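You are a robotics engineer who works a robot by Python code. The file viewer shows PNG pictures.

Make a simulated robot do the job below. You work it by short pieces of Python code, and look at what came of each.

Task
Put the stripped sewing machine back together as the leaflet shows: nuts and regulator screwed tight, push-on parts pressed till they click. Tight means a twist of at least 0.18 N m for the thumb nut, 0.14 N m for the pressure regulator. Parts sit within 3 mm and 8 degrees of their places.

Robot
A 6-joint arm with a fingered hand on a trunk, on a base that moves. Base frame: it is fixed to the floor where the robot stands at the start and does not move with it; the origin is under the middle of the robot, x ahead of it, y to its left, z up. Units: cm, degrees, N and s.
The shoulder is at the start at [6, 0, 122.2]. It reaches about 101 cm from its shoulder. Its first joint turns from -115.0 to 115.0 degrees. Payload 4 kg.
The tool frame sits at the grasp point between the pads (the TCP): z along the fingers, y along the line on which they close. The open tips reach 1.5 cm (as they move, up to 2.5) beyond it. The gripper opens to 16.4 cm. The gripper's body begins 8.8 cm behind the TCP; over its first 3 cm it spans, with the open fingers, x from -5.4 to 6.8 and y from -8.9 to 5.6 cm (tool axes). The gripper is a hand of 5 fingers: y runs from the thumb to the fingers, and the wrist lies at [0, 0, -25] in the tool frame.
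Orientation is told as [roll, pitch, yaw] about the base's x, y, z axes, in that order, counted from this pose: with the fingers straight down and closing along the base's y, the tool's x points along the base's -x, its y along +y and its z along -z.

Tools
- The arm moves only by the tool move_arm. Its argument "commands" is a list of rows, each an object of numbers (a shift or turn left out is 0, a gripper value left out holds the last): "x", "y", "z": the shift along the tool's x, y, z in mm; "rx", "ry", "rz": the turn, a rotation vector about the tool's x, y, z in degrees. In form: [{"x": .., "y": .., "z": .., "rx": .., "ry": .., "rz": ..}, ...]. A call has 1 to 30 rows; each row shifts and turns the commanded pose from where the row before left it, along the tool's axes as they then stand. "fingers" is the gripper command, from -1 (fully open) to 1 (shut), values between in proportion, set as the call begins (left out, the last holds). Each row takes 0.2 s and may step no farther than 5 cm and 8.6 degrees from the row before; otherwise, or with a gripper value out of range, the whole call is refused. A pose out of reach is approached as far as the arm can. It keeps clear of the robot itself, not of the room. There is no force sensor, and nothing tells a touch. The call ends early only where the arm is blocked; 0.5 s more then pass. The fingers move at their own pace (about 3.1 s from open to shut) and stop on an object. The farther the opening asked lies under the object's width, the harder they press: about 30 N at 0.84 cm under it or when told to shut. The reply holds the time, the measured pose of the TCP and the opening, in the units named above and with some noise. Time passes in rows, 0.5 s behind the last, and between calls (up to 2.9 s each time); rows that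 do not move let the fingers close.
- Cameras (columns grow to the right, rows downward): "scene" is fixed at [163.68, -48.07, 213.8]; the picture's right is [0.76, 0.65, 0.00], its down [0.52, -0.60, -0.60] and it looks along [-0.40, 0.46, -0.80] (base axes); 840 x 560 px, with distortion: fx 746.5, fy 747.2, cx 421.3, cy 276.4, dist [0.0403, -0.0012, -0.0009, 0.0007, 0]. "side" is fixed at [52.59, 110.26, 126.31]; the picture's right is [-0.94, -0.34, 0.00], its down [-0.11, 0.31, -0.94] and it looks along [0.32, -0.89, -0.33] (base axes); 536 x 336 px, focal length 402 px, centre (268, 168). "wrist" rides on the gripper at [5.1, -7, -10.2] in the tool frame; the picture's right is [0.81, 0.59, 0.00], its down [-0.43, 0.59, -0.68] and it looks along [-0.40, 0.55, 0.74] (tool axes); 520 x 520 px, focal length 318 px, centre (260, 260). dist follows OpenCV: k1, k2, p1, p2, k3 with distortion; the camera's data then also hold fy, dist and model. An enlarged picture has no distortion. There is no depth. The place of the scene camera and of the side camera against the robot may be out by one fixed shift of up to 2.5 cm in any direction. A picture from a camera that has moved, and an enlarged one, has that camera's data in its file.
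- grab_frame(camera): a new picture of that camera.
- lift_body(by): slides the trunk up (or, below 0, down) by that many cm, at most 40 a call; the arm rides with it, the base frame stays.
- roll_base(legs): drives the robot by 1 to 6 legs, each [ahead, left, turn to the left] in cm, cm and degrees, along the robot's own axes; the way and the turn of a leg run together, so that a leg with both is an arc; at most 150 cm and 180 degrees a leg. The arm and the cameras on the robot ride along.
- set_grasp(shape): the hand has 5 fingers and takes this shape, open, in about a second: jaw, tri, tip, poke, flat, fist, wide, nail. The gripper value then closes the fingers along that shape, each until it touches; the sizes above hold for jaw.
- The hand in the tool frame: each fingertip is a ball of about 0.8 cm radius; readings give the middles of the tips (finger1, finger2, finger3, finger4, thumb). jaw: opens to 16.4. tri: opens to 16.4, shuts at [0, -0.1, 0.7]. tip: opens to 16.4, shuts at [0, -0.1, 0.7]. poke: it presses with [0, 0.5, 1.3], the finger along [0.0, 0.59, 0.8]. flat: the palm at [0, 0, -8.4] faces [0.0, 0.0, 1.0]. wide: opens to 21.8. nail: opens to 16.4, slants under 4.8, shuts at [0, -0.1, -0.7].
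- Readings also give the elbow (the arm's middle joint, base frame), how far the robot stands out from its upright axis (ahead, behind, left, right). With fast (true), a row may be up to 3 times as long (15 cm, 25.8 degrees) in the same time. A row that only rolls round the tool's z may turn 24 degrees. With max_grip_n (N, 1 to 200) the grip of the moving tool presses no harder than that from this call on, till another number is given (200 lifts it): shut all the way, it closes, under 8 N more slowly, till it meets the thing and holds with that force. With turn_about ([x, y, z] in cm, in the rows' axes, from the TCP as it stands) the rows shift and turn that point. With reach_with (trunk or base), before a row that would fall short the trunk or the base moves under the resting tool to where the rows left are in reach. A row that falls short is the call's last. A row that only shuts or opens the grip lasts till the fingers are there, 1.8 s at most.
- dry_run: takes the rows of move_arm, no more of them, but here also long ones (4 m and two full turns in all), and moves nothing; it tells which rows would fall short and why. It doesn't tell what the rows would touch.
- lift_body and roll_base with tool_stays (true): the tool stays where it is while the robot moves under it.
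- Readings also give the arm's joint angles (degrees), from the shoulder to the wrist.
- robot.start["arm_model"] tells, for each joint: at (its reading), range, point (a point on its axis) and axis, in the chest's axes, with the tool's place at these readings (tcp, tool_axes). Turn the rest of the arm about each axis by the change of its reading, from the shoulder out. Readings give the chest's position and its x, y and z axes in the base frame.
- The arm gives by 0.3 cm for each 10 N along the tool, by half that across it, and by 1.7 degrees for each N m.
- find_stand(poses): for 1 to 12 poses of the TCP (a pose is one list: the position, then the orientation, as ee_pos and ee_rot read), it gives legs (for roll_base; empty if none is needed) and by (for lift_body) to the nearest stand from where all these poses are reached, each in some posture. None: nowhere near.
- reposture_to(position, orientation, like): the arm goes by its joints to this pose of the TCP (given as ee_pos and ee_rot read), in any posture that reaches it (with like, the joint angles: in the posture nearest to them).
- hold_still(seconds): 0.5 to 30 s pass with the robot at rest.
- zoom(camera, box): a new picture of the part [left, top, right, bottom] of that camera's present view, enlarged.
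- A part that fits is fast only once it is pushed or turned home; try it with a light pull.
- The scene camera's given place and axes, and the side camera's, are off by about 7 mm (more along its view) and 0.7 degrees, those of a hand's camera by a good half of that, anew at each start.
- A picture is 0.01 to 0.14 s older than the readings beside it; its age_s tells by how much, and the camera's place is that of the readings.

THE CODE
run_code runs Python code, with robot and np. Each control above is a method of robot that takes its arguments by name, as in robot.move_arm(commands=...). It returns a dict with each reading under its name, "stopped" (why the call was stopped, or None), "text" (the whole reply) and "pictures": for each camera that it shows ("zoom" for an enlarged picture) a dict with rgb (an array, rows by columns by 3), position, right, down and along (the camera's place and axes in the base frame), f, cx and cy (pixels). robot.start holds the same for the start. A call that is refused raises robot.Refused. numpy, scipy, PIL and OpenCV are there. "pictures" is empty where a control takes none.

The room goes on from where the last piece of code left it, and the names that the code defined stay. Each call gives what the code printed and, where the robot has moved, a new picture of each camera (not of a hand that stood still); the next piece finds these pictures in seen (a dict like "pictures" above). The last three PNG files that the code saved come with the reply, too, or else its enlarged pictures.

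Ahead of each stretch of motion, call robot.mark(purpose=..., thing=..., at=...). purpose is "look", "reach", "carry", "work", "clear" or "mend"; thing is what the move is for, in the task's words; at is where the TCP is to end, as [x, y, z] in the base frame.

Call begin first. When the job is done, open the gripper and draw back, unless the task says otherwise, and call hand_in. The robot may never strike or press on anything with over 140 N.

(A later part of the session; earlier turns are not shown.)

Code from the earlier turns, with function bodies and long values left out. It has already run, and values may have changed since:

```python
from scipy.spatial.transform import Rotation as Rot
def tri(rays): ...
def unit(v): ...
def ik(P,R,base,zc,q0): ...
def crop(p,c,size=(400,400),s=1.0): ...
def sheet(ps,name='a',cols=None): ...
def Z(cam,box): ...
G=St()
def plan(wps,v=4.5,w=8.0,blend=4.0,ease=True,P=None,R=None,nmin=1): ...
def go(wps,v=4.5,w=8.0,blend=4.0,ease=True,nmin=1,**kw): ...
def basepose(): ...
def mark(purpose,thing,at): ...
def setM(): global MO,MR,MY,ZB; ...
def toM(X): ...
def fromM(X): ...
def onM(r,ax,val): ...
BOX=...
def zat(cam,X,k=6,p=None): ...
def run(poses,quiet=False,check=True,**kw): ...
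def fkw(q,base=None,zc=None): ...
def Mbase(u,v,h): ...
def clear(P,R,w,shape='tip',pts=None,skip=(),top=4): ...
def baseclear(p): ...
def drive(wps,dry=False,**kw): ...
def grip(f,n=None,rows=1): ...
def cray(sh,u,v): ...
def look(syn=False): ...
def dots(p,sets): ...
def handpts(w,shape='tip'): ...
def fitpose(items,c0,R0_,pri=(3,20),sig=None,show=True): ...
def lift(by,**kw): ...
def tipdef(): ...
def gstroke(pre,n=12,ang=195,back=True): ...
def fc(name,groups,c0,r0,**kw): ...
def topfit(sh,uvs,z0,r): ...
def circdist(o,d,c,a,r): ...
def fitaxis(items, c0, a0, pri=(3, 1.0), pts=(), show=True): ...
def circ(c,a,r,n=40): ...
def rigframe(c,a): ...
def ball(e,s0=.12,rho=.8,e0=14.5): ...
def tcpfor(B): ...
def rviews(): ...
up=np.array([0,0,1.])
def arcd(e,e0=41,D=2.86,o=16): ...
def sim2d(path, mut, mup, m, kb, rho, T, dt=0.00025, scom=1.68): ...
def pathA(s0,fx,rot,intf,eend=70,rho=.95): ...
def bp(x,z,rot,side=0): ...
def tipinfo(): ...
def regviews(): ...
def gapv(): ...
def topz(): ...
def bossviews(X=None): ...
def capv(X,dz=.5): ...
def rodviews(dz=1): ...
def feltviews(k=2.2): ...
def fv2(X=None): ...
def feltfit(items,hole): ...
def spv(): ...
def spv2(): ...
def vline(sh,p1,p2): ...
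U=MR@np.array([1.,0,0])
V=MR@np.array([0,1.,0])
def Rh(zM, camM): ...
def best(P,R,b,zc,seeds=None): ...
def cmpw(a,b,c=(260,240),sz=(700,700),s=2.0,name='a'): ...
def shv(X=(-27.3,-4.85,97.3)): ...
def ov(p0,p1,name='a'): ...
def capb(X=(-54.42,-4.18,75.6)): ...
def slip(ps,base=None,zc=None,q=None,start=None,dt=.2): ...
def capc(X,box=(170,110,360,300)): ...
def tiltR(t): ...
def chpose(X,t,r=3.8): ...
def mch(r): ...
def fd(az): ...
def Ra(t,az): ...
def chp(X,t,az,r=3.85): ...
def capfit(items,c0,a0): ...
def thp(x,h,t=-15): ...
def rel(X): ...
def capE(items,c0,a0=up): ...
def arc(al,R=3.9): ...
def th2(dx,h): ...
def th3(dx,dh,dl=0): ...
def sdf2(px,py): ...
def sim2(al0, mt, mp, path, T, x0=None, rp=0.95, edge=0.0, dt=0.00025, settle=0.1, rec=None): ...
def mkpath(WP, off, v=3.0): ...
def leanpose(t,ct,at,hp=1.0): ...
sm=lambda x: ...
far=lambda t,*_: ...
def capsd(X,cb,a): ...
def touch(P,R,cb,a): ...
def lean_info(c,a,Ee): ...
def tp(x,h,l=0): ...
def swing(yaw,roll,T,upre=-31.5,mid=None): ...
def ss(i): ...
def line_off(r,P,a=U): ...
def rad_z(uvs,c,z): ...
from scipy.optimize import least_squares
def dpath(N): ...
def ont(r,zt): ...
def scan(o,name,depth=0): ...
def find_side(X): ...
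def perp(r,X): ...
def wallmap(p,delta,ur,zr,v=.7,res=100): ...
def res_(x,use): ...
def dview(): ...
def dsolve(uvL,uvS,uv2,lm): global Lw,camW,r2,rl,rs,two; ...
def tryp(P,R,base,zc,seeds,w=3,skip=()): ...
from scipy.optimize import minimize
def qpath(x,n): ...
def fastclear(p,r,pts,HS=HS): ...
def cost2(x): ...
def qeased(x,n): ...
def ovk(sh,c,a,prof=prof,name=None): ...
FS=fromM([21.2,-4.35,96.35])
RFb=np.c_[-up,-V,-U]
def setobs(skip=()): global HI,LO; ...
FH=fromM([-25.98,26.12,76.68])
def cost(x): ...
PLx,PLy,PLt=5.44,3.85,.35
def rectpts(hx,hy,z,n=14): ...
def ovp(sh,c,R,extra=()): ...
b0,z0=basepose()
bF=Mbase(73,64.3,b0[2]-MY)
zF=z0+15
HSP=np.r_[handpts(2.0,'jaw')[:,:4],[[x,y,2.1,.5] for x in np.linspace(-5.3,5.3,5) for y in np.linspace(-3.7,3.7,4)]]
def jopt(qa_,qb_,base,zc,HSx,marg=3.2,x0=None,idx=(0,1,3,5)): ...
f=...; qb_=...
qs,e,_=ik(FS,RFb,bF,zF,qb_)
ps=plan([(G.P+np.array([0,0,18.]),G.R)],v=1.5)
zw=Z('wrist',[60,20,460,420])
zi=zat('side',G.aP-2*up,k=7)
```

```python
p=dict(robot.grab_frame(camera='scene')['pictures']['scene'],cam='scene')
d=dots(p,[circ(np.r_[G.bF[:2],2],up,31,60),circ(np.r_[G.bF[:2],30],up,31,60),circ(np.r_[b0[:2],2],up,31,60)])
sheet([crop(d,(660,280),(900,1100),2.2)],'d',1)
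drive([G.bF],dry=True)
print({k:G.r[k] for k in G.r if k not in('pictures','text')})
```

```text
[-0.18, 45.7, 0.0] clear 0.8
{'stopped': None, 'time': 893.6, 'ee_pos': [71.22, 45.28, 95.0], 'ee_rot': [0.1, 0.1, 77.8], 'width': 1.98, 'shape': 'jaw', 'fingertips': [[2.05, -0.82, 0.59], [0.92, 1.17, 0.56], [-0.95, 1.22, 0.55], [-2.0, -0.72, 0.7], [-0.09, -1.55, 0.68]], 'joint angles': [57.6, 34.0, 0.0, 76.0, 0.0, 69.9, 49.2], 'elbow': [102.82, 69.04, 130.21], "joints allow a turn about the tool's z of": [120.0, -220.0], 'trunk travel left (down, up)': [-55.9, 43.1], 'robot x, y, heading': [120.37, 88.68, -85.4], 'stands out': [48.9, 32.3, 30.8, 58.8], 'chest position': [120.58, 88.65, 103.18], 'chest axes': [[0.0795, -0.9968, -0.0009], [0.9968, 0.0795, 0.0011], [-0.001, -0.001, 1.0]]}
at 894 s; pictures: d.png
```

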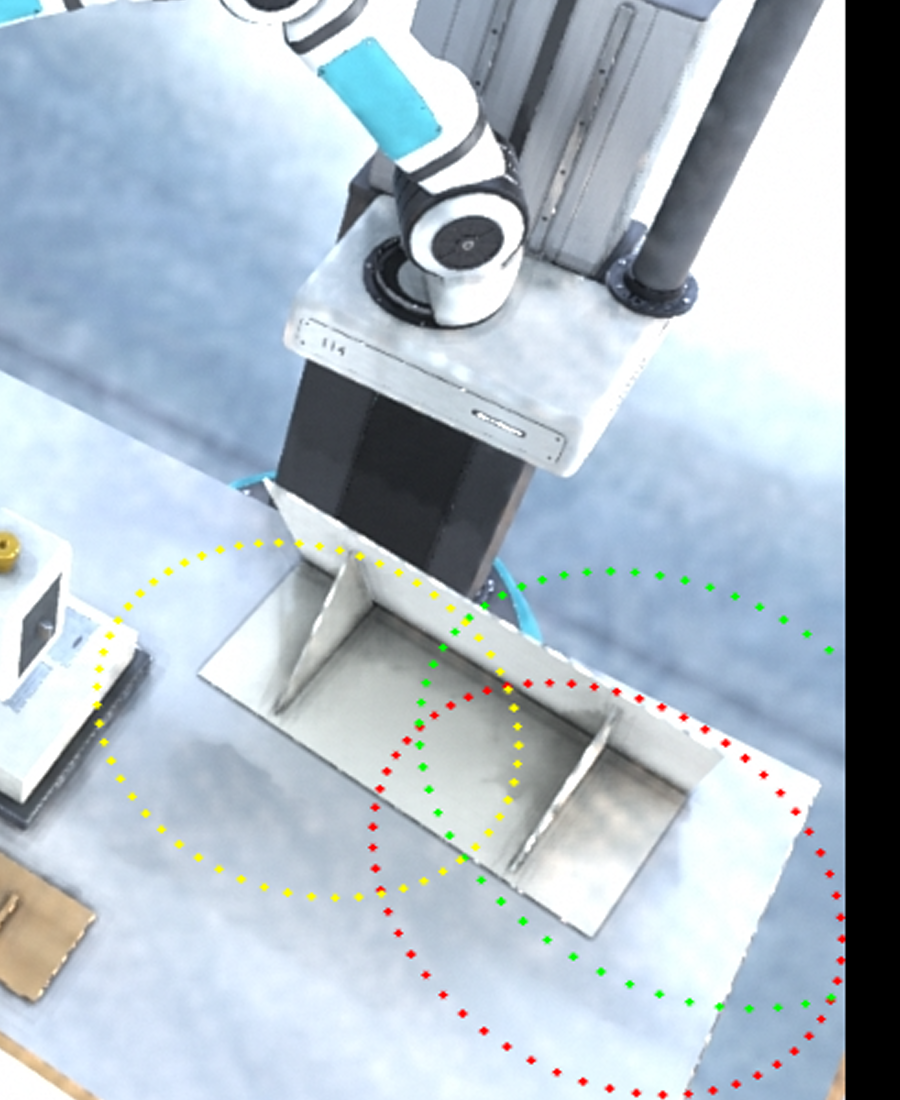

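```python
bF=Mbase(72,65.8,b0[2]-MY);zF=z0+15
for du in (0,6.5):
    q,e,pts=ik(FS+du*U,RFb,bF,zF,[18,76,0,60,-103,78,48]);print(q.round(1),round(e,3),clear(FS+du*U,RFb,2,'jaw',pts,('head','fpeg'),1))
lift(15)
drive([bF])
look()
zw=Z('wrist',[60,20,460,420]);cmpw(G.zPl,zw,c=(260,260),sz=(900,900),s=1.75,name='d')
```

```text
[  21.2   82.5    0.    47.  -104.3   73.4   41.5] 0.0 [(2.32, 'leaflet', 'forearm')]
[  16.    78.1    0.    56.  -101.8   78.2   45.3] 0.0 [(3.38, 'leaflet', 'forearm')]
  chest 103.18 117.97 None meas-track [ 0.   -0.12 -0.25]
[-1.54, 44.77, 0.0] clear 2.3
base M [71.91 65.73] -90.7 tcp M [ 18.98  27.05 110.01] None 898.5
  true M [ 18.82  26.93 109.91] z-axis [-0.001, 0.001, -1.0] yaw -107.5 dev [-0.16 -0.12 -0.1 ] [ 0.07 -0.17 -0.01] w 1.95
at 898 s; pictures: scene, wrist, side, d.png
```

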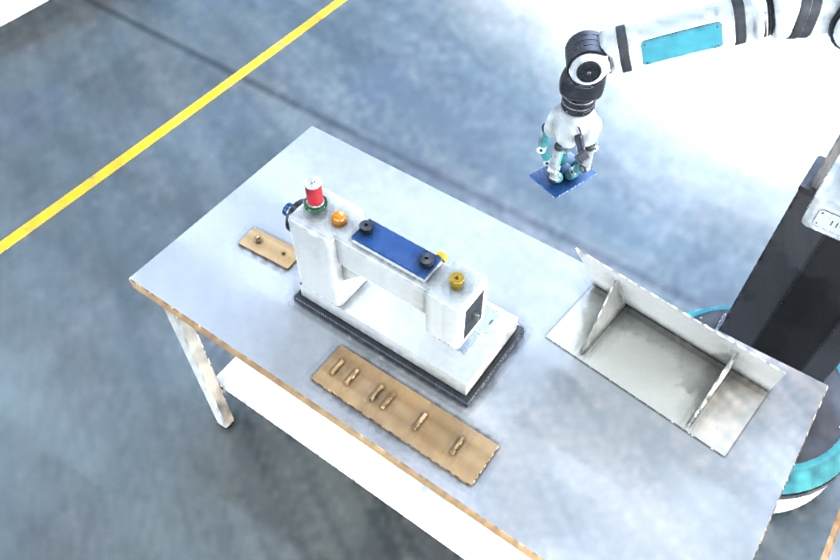

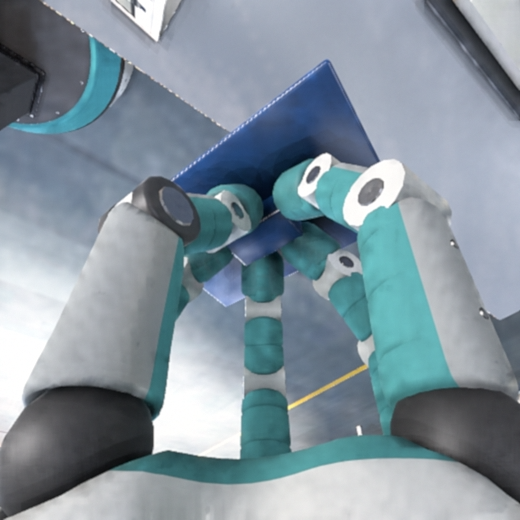

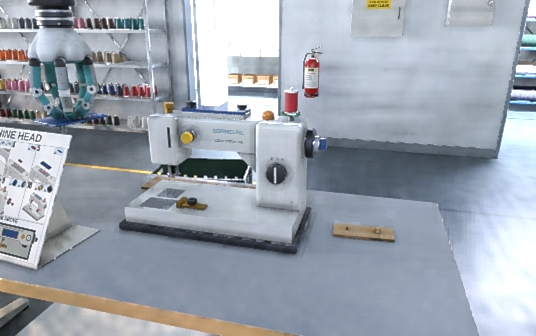

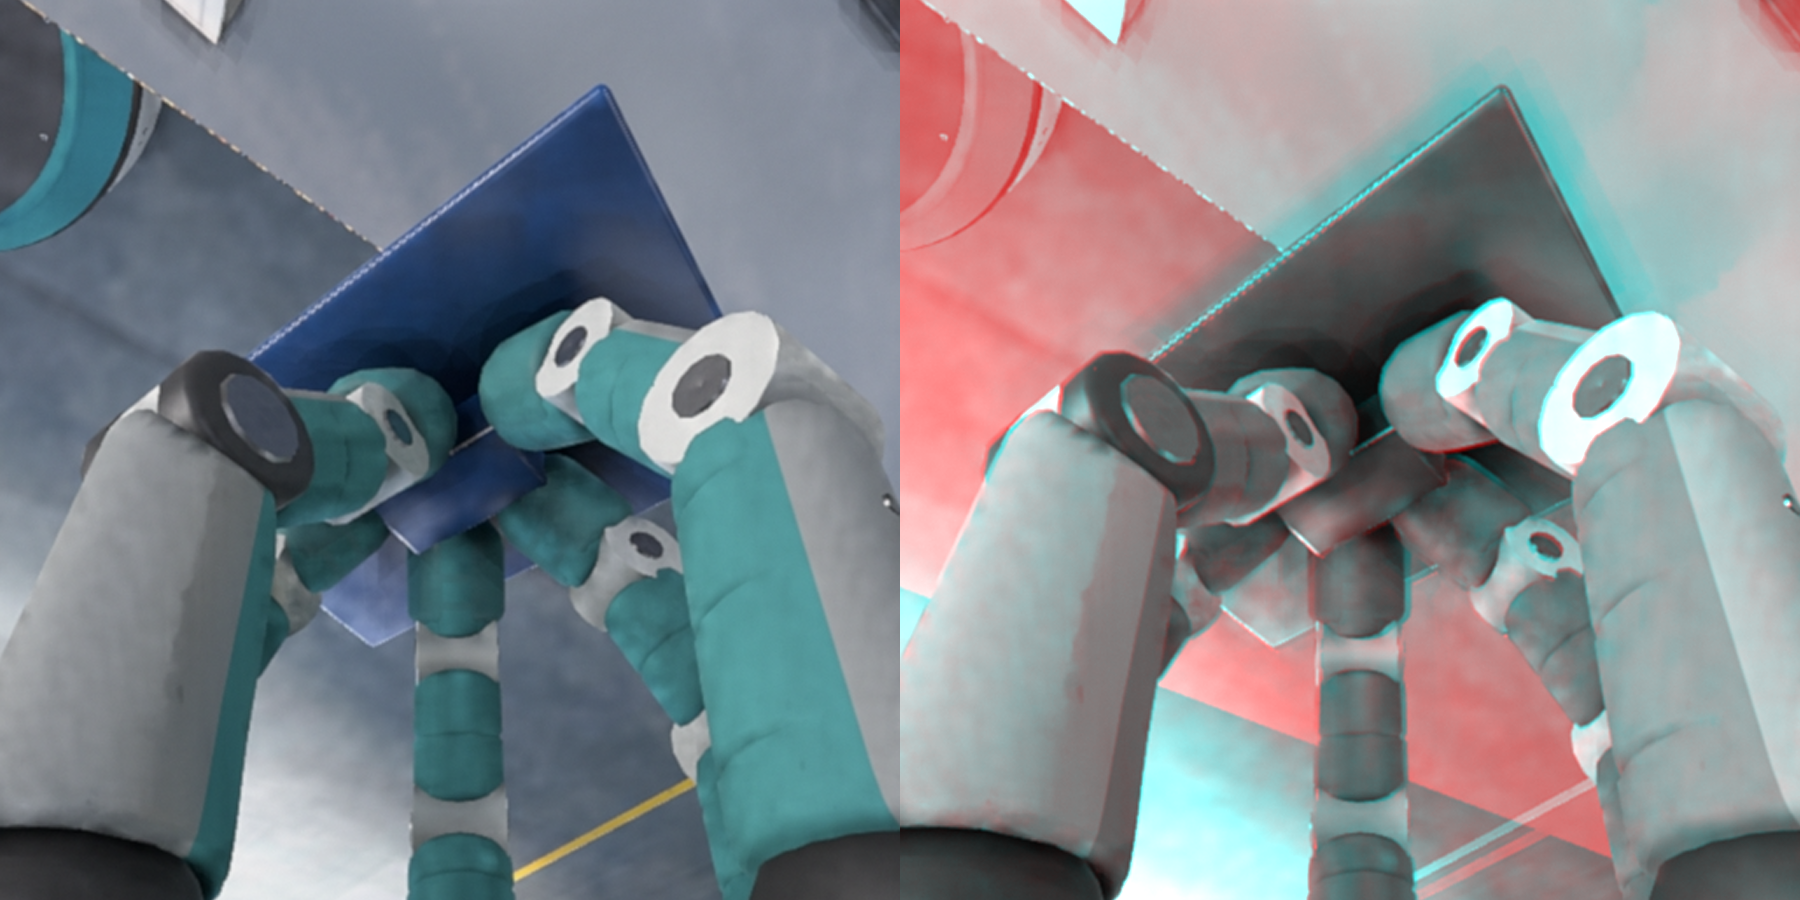

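```python
zl1=zat('scene',fromM([28,13.3,102]),k=8);zl2=zat('side',fromM([28,13.3,102]),k=6);zl3=zat('scene',fromM([73,13.3,102]),k=6)
sheet([dots(crop(z,c,(620,420),s),[[fromM([u,13.3,102]) for u in range(28,74,3)]]) for z,c,s in((zl1,(420,282),.74),(zl2,(268,168),1.2),(zl3,(420,282),.74))],'d',3)
b_,z_=basepose()
qa_=ik(G.P,G.R,b_,z_,G.r['joint angles'])[0];qb_,e,_=ik(FS+6.5*U,RFb,b_,z_,[18,72,0,66,-103,79,49])
f=jopt(qa_,qb_,b_,z_,HSP,marg=3.6);G.fF=f
def eased(n):
    st=np.ones(n);st[:3]=[.35,.65,.9];st[-4:]=[.9,.7,.5,.25];return np.cumsum(st)/st.sum()
Q=f(eased(48));ps=[fkw(q)[:2] for q in Q];ps[-1]=(FS+6.5*U,RFb)
cam_t=np.array([5.1,-7,-10.2]);PEG=fromM([20.1,-4.35,96.35])
for i in range(0,48,3):
    k=fkw(Q[i]);pt=(PEG-k[0])@k[1];t=(2.1-cam_t[2])/(pt[2]-cam_t[2]);x=cam_t+t*(pt-cam_t)
    print(i,Q[i].round(0),toM(k[0]),round(fastclear(*k,HSP),1),'peg through plate plane',x[:2].round(1))
print(slip(ps)*.019)
```

```text
[ -9.7  -23.38  19.04  -8.52   0.98  -3.18   1.13  -1.97] 29.39452373059524
0 [57. 33.  0. 77. -1. 69. 49.] [ 19.16  26.89 110.18] 6.9 peg through plate plane [17.8 -8.6]
3 [53. 31.  0. 80. -7. 68. 49.] [ 20.42  25.69 111.45] 7.5 peg through plate plane [18.3 -6.9]
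6 [ 49.  28.   0.  82. -13.  66.  49.] [ 21.84  24.2  112.91] 7.8 peg through plate plane [18.1 -4.9]
9 [ 45.  26.   0.  85. -20.  64.  49.] [ 23.18  22.59 114.07] 7.8 peg through plate plane [17.5 -3.2]
12 [ 40.  25.   0.  86. -27.  64.  48.] [ 24.4   20.82 114.77] 7.8 peg through plate plane [16.7 -1.7]
15 [ 36.  25.   0.  87. -34.  63.  48.] [ 25.47  18.86 114.91] 7.4 peg through plate plane [15.8 -0.4]
18 [ 32.  27.   0.  87. -40.  64.  48.] [ 26.34  16.7  114.5 ] 6.5 peg through plate plane [14.7  0.9]
21 [ 29.  30.   0.  87. -47.  65.  48.] [ 27.    14.35 113.57] 5.2 peg through plate plane [13.6  1.9]
24 [ 26.  34.   0.  85. -54.  66.  47.] [ 27.46  11.85 112.2 ] 3.9 peg through plate plane [12.3  2.6]
27 [ 23.  39.   0.  82. -61.  68.  47.] [ 27.71   9.24 110.48] 3.5 peg through plate plane [10.8  3. ]
30 [ 21.  45.   0.  79. -67.  70.  47.] [ 27.8    6.62 108.48] 4.2 peg through plate plane [9.3 3. ]
33 [ 19.  51.   0.  75. -74.  71.  47.] [ 27.75   4.07 106.3 ] 4.1 peg through plate plane [7.7 2.6]
36 [ 18.  58.   0.  71. -81.  73.  46.] [ 27.62   1.67 104.01] 4.9 peg through plate plane [6.1 1.8]
39 [ 17.  64.   0.  67. -88.  75.  46.] [ 27.47  -0.53 101.63] 4.9 peg through plate plane [4.6 0.7]
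42 [ 16.  71.   0.  62. -94.  77.  46.] [27.43 -2.48 99.19] 4.8 peg through plate plane [ 3.1 -0.5]
45 [  16.   76.    0.   58. -100.   78.   46.] [27.6  -3.96 97.  ] 4.2 peg through plate plane [ 1.9 -1.8]
[-0.1   0.01  0.15]
at 898 s; pictures: d.png
```

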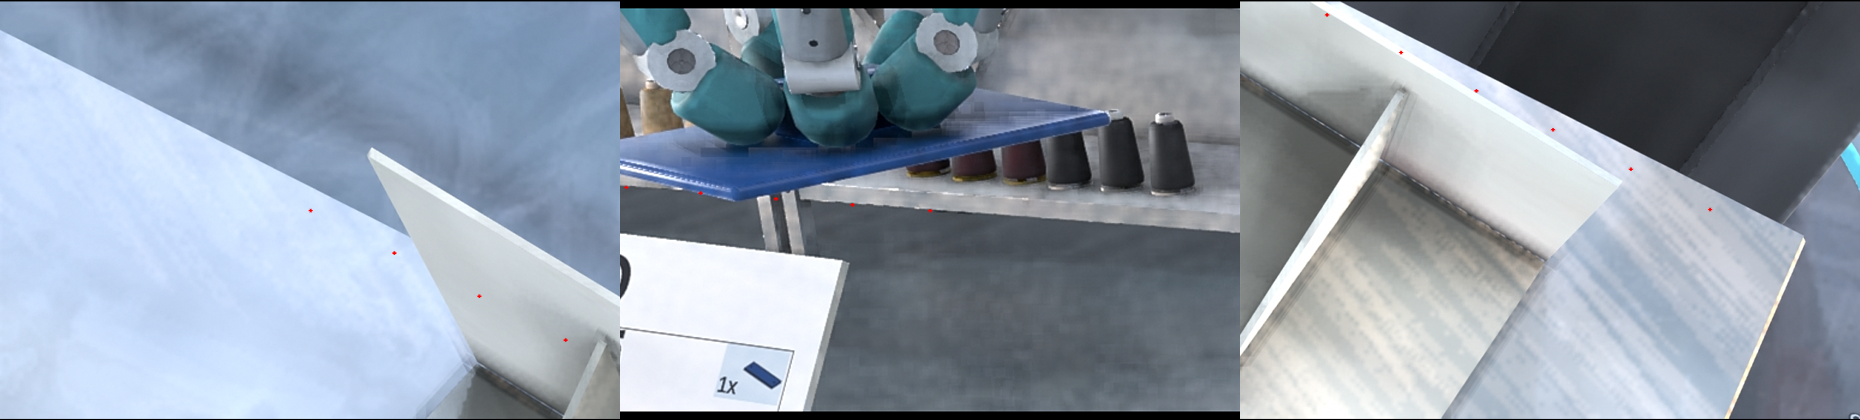

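```python
t=tri([cray('d',371,149),cray('d',845,262)]);t=t[0] if isinstance(t,tuple) else t;print(toM(t))
far=onM(cray('d',1622,182),2,t[2]);print(far)
E=np.array([t+(fromM(far)-t)*s for s in np.linspace(0,1,60)])
for du in (-1,0,6.5):
    q,e,pts=ik(FS+du*U,RFb,b_,z_,qb_);fa=np.array([pts[4]*(1-s)+pts[5]*s for s in np.linspace(-.45,1,60)])
    print(du,q.round(1),round(e,3),'forearm axis to edge',np.linalg.norm(fa[:,None]-E,axis=2).min().round(1))
```

```text
[ 28.15  17.27 101.27]
[ 70.02  13.13 101.27]
-1 [  21.8   83.     0.    45.8 -104.6   72.6   40.9] 0.0 forearm axis to edge 9.0
0 [  21.1   82.1    0.    47.6 -104.3   73.5   41.7] 0.0 forearm axis to edge 9.2
6.5 [  15.9   77.8    0.    56.5 -101.8   78.3   45.5] 0.0 forearm axis to edge 10.0
at 898 s; pictures: none, as the robot has not moved
```

```python
def eased2(n):
    st=np.ones(n);st[:2]=[.4,.8];st[-3:]=[.85,.6,.3];return np.cumsum(st)/st.sum()
t1=.70*eased2(30);t2=.70+.30*eased2(15)
ps1=[fkw(q)[:2] for q in f(t1)];G.ps2=[fkw(q)[:2] for q in f(t2)];G.ps2[-1]=(FS+6.5*U,RFb)
print(slip(ps1+G.ps2)*.019)
run(ps1)
look();G.wF1=G.w
zw=Z('wrist',[60,20,460,420]);zp=zat('wrist',PEG,k=6);zq=zat('wrist',PEG,k=2.2);G.zF1=(zp,zq)
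cmpw(G.zPl,zw,c=(260,260),sz=(900,900),s=1.75,name='d')
sheet([crop(zp,(260,260),(930,930),930/520),crop(zq,(260,260),(930,930),930/520)],'e',2)
```

```text
[-0.11  0.01  0.17]
t 904.9 pos [126.27  29.18 106.91] rot [28.6, -59.9, 138.9] w 1.95 err [-0.19 -0.23 -0.3 ] [ 0.25 -0.07  0.27] q [19.9, 48.4, 0.0, 77.2, -71.4, 70.1, 46.5] stop None
  true M [ 27.41   5.07 106.88] z-axis [-0.871, 0.218, -0.441] yaw -46.3 dev [-0.37 -0.03 -0.33] [ 0.2  -0.11  0.27] w 1.95
at 905 s; pictures: scene, wrist, side, d.png, e.png
```

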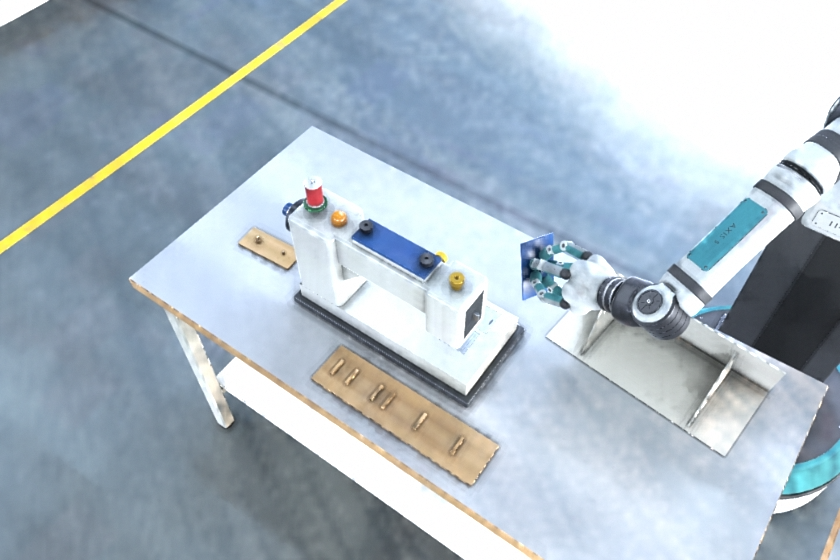

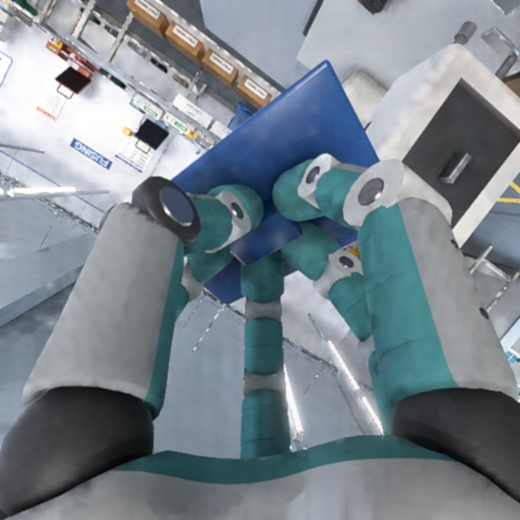

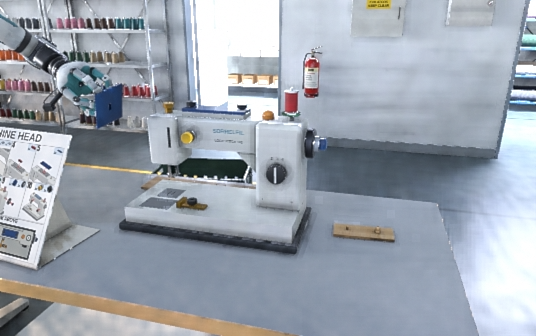

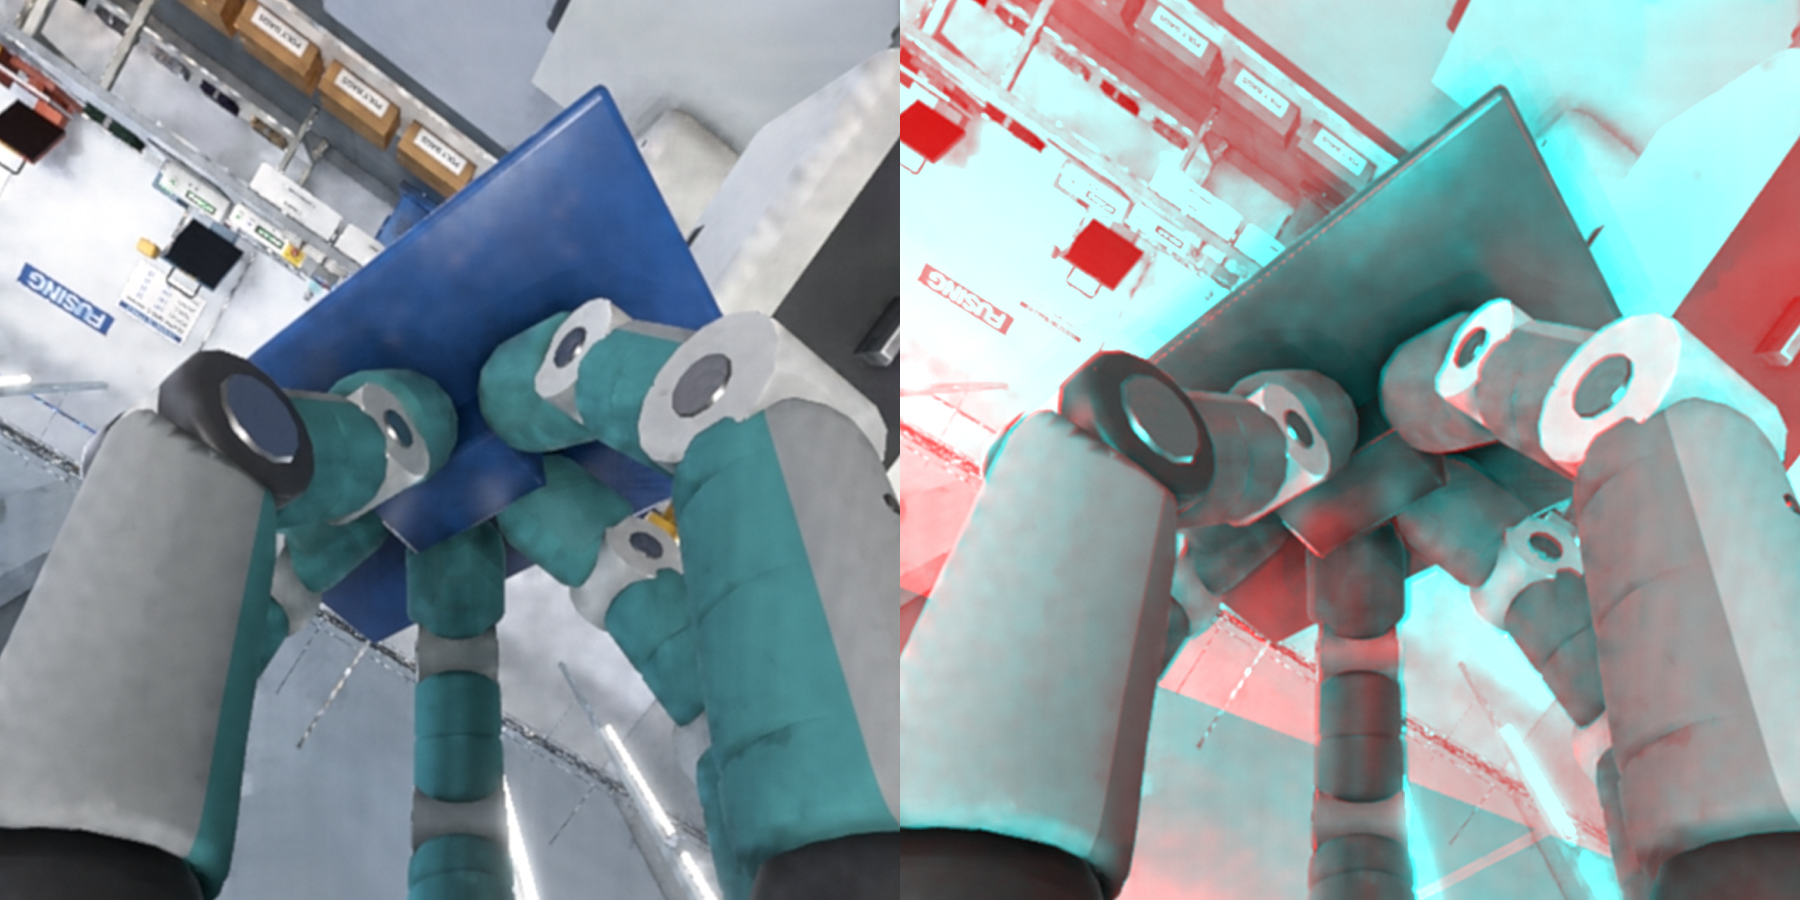

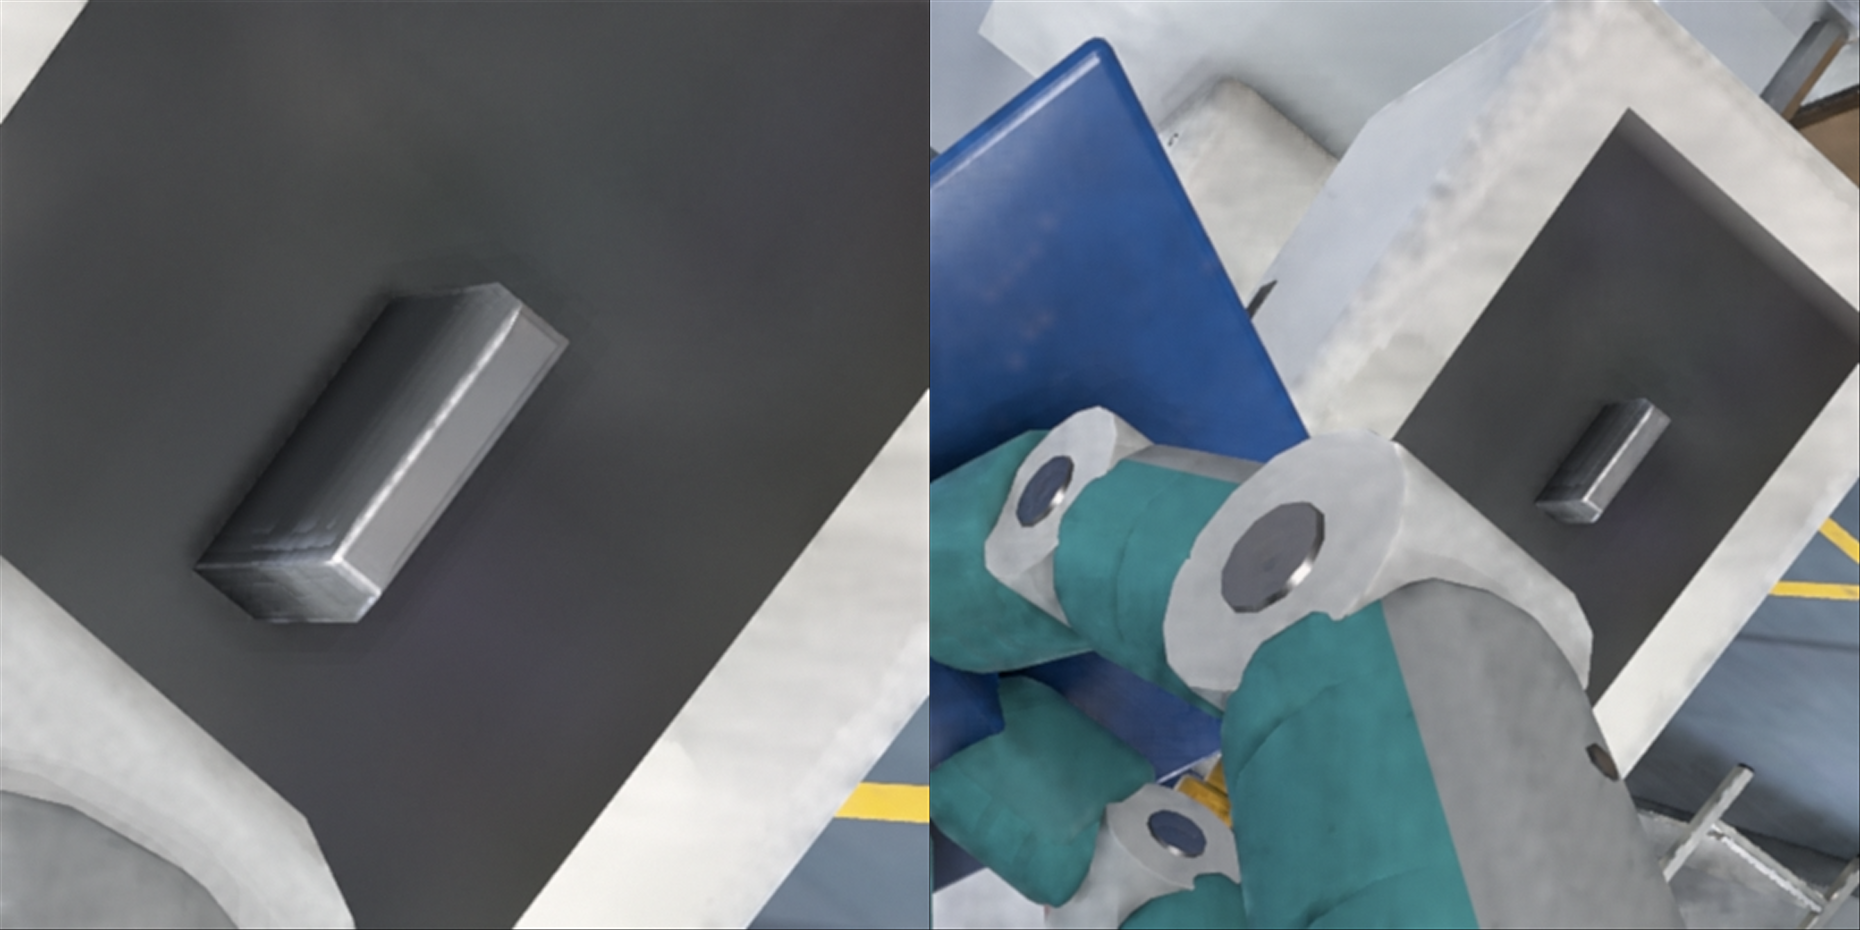

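```python
zsp=zat('scene',fromM([19.5,-4.35,96.35]),k=30);zsq=zat('scene',fromM([19,-4.35,96.35]),k=9);G.zSP=(zsp,zsq)
sheet([crop(zsp,(420,282),(930,900),1.55),crop(zsq,(420,282),(930,900),1.55)],'f',2)
zi=zat('side',G.aP+2.3*G.aR[:,2],k=6);zi2=zat('side',G.aP+2.3*G.aR[:,2],k=18)
sheet([crop(zi,(268,168),(930,900),2.6),crop(zi2,(268,168),(930,900),2.6)],'g',2)
```

```text
at 905 s; pictures: f.png, g.png
```

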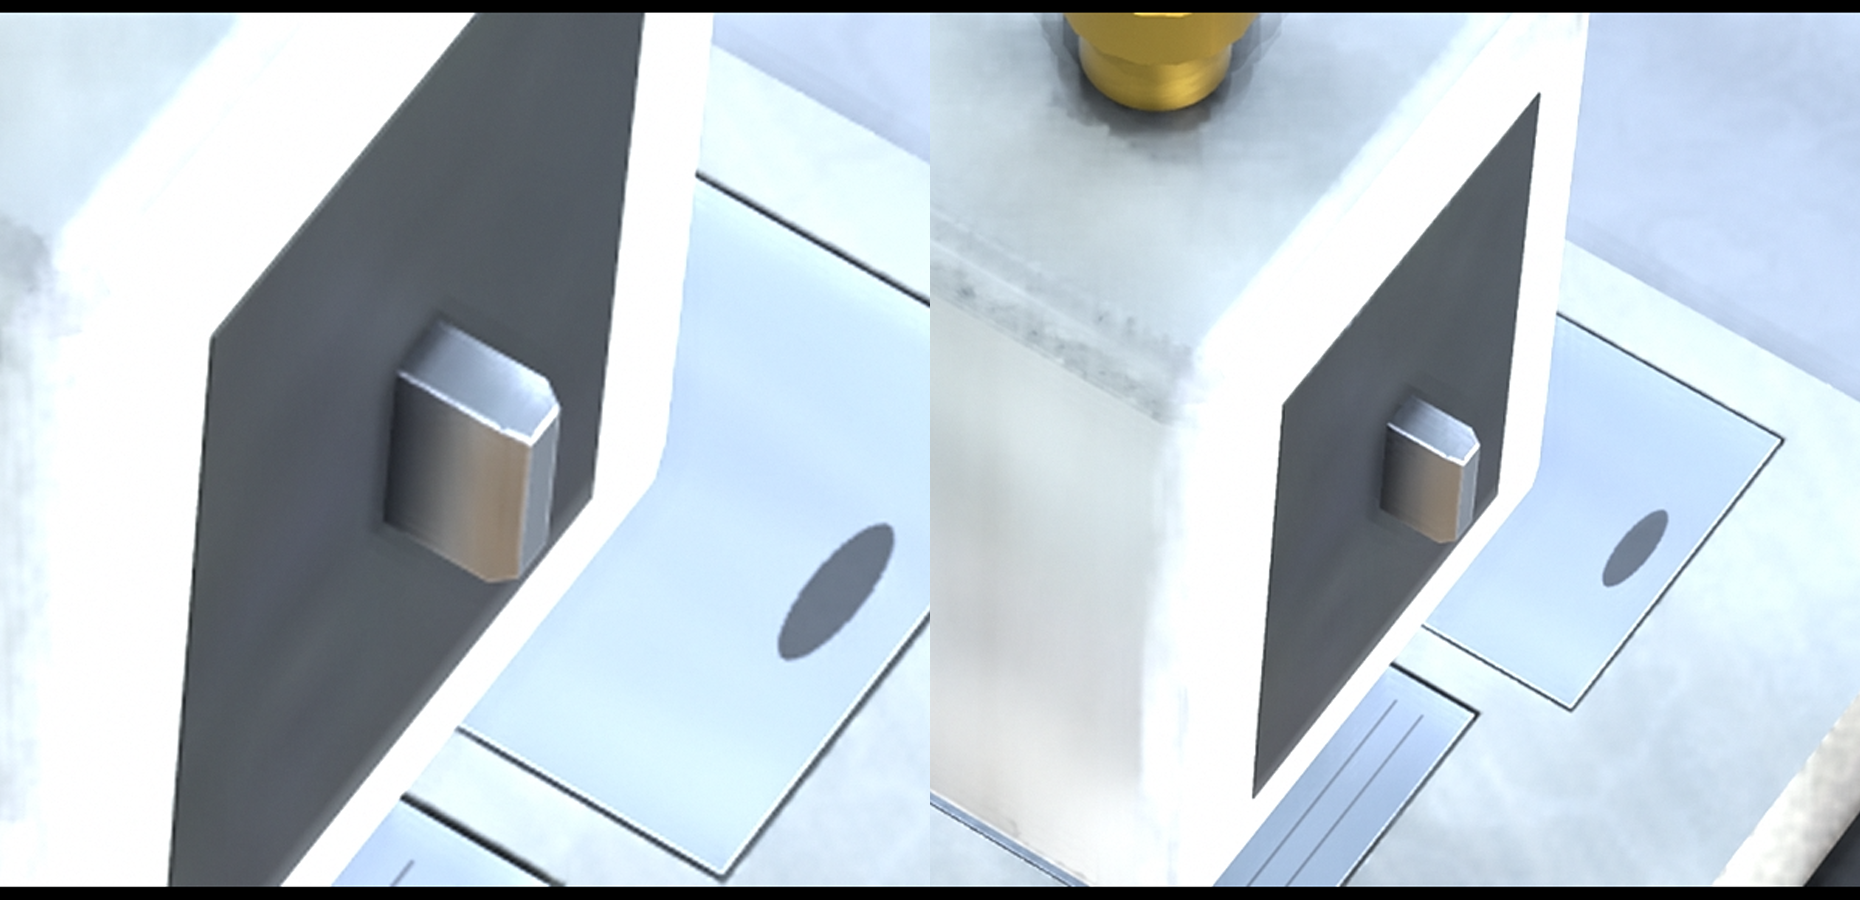

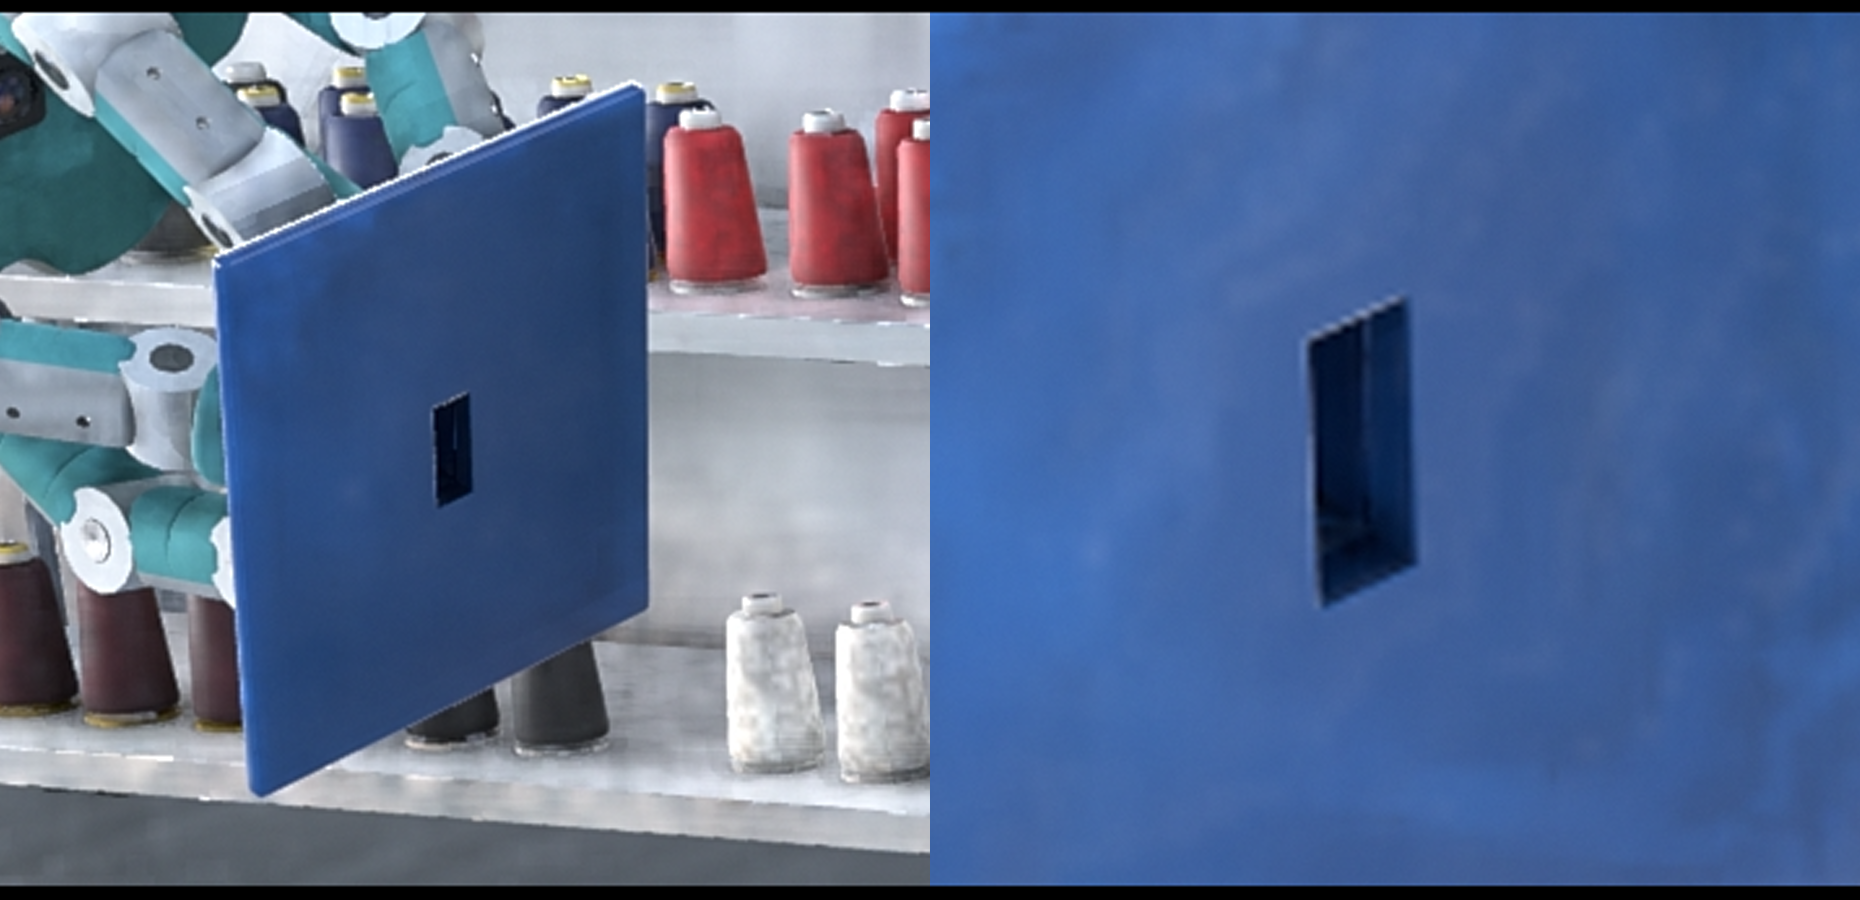

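```python
# params: centre(3), a,b,L,c,d, patch hv,hz, pv,pz, wrist offset(3)
def pegpt(x,k):
    kind,sv,sz=k;a,b,L,c,d,hv,hz,pv,pz=x[3:12]
    l={'b':(0,sv*a,sz*b),'s':(L-c,sv*a,sz*b),'t':(L,sv*(a-d),sz*(b-d)),'p':(0.0,pv+sv*hv,pz+sz*hz)}[kind]
    return fromM(x[:3]+np.array(l))
Wp=[((195,569),('b',1,1)),((388,298),('b',1,-1)),((257,620),('b',-1,1)),((339,562),('t',1,1)),((381,595),('t',-1,1)),((521,304),('t',1,-1)),((569,343),('t',-1,-1)),((499,283),('s',1,-1)),((359,622),('s',-1,1)),((1630,108),('p',1,-1))]
We=[((1395,440),('p',1,0),up),((1,124),('p',1,0),up),((87,1),('p',1,0),up),((515,927),('p',-1,0),up),((928,390),('p',-1,0),up),((1597,708),('p',-1,0),up),((1858,365),('p',-1,0),up),((1858,312),('p',0,-1),V)]
Sp=[((398,372),('b',-1,1)),((441,318),('b',1,1)),((385,521),('b',-1,-1)),((505,428),('s',-1,1)),((548,379),('s',1,1)),((492,582),('s',-1,-1)),((529,446),('t',-1,1)),((559,407),('t',1,1)),((518,579),('t',-1,-1)),((213,338),('p',-1,1)),((592,497),('p',1,-1)),((1284,406),('p',-1,1)),((1539,93),('p',1,1)),((1497,496),('p',1,-1)),((1254,798),('p',-1,-1))]
rW=[(cray('e',*uv),k) for uv,k in Wp];rE=[(cray('e',*uv),k,e) for uv,k,e in We];rS=[(cray('f',*uv),k) for uv,k in Sp]
def fpeg(x):
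    off=MR@x[12:15]
    r=[np.cross(pegpt(x,k)+off-o,d)/.015 for (o,d),k in rW]+[[(pegpt(x,k)+off-o)@unit(np.cross(d,e))/.015] for (o,d),k,e in rE]+[np.cross(pegpt(x,k)-o,d)/.02 for (o,d),k in rS]
    return np.r_[np.concatenate(r),x[12:15]/.3]
x0=np.r_[19,-4.35,96.35,.3,1,1.15,.2,.12,3.1,4.67,0,0,0,0,0]
s=least_squares(fpeg,x0,loss='soft_l1',f_scale=2);xp=s.x;print(xp.round(3).tolist(),np.abs(s.fun).max());G.xpeg=xp
print('peg in wrist frame',xp[:3]+xp[12:15])
# plate in side view
it=[('g',(644,92),[-PLx,PLy,0]),('g',(649,608),[PLx,PLy,0]),('g',(263,798),[PLx,-PLy,0]),('g',(229,265),[-PLx,-PLy,0])]
c0=G.aP+G.aR@np.array([0,.05,2.35]);c,R=fitpose(it,c0,G.aR,pri=(.3,3));print('tool',(c-G.aP)@G.aR,np.degrees(Rot.from_matrix(G.aR.T@R).as_rotvec()))
def onplate(r,c,R,z=0):
    o,d=r;t=((c+R[:,2]*z-o)@R[:,2])/(d@R[:,2]);return (o+t*d-c)@R
for uv in [(1307,341),(1406,297),(1418,563),(1322,609)]: print(onplate(cray('g',*uv),c,R))
```

```text
[19.001, -4.33, 96.3, 0.298, 0.99, 1.167, 0.191, 0.102, 3.094, 4.676, -0.014, 0.011, 0.027, 0.162, 0.088] 2.3778491902482086
peg in wrist frame [19.03 -4.17 96.39]
  pose M [ 25.92   5.21 105.8 ] rot M [147.59 -38.94 -94.45] res 0.028
tool [0.37 0.13 1.81] [ 0.3   0.28 -0.18]
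[-0.97 -0.33  0.  ]
[-0.97  0.38  0.  ]
[1.12 0.4  0.  ]
[ 1.13 -0.29  0.  ]
at 905 s; pictures: none, as the robot has not moved
```

```python
run(G.ps2)
look();G.wF2=G.w
zw=Z('wrist',[130,10,450,330])
zs=zat('scene',fromM([22.5,-4.35,96.35]),k=7);zi=zat('side',fromM([23.5,-4.35,96.35]),k=6)
sheet([crop(zw,(260,260),(1300,1300),2.5)],'d',1);sheet([crop(zs,(420,282),(1680,1120),2)],'e',1);sheet([crop(zi,(268,168),(1608,1008),3)],'f',1)
```

```text
t 908.8 pos [126.93  19.98  96.32] rot [-2.7, -89.8, -172.3] w 1.96 err [-0.3  -0.01 -0.03] [ 0.03 -0.2  -0.2 ] q [16.2, 76.8, 0.0, 57.9, -101.8, 77.9, 46.0] stop None
  true M [27.33 -4.23 96.29] z-axis [-1.0, 0.002, -0.006] yaw -1.6 dev [-0.37  0.12 -0.06] [-0.01 -0.37 -0.1 ] w 1.96
at 909 s; pictures: scene, wrist, side, d.png, e.png, f.png
```

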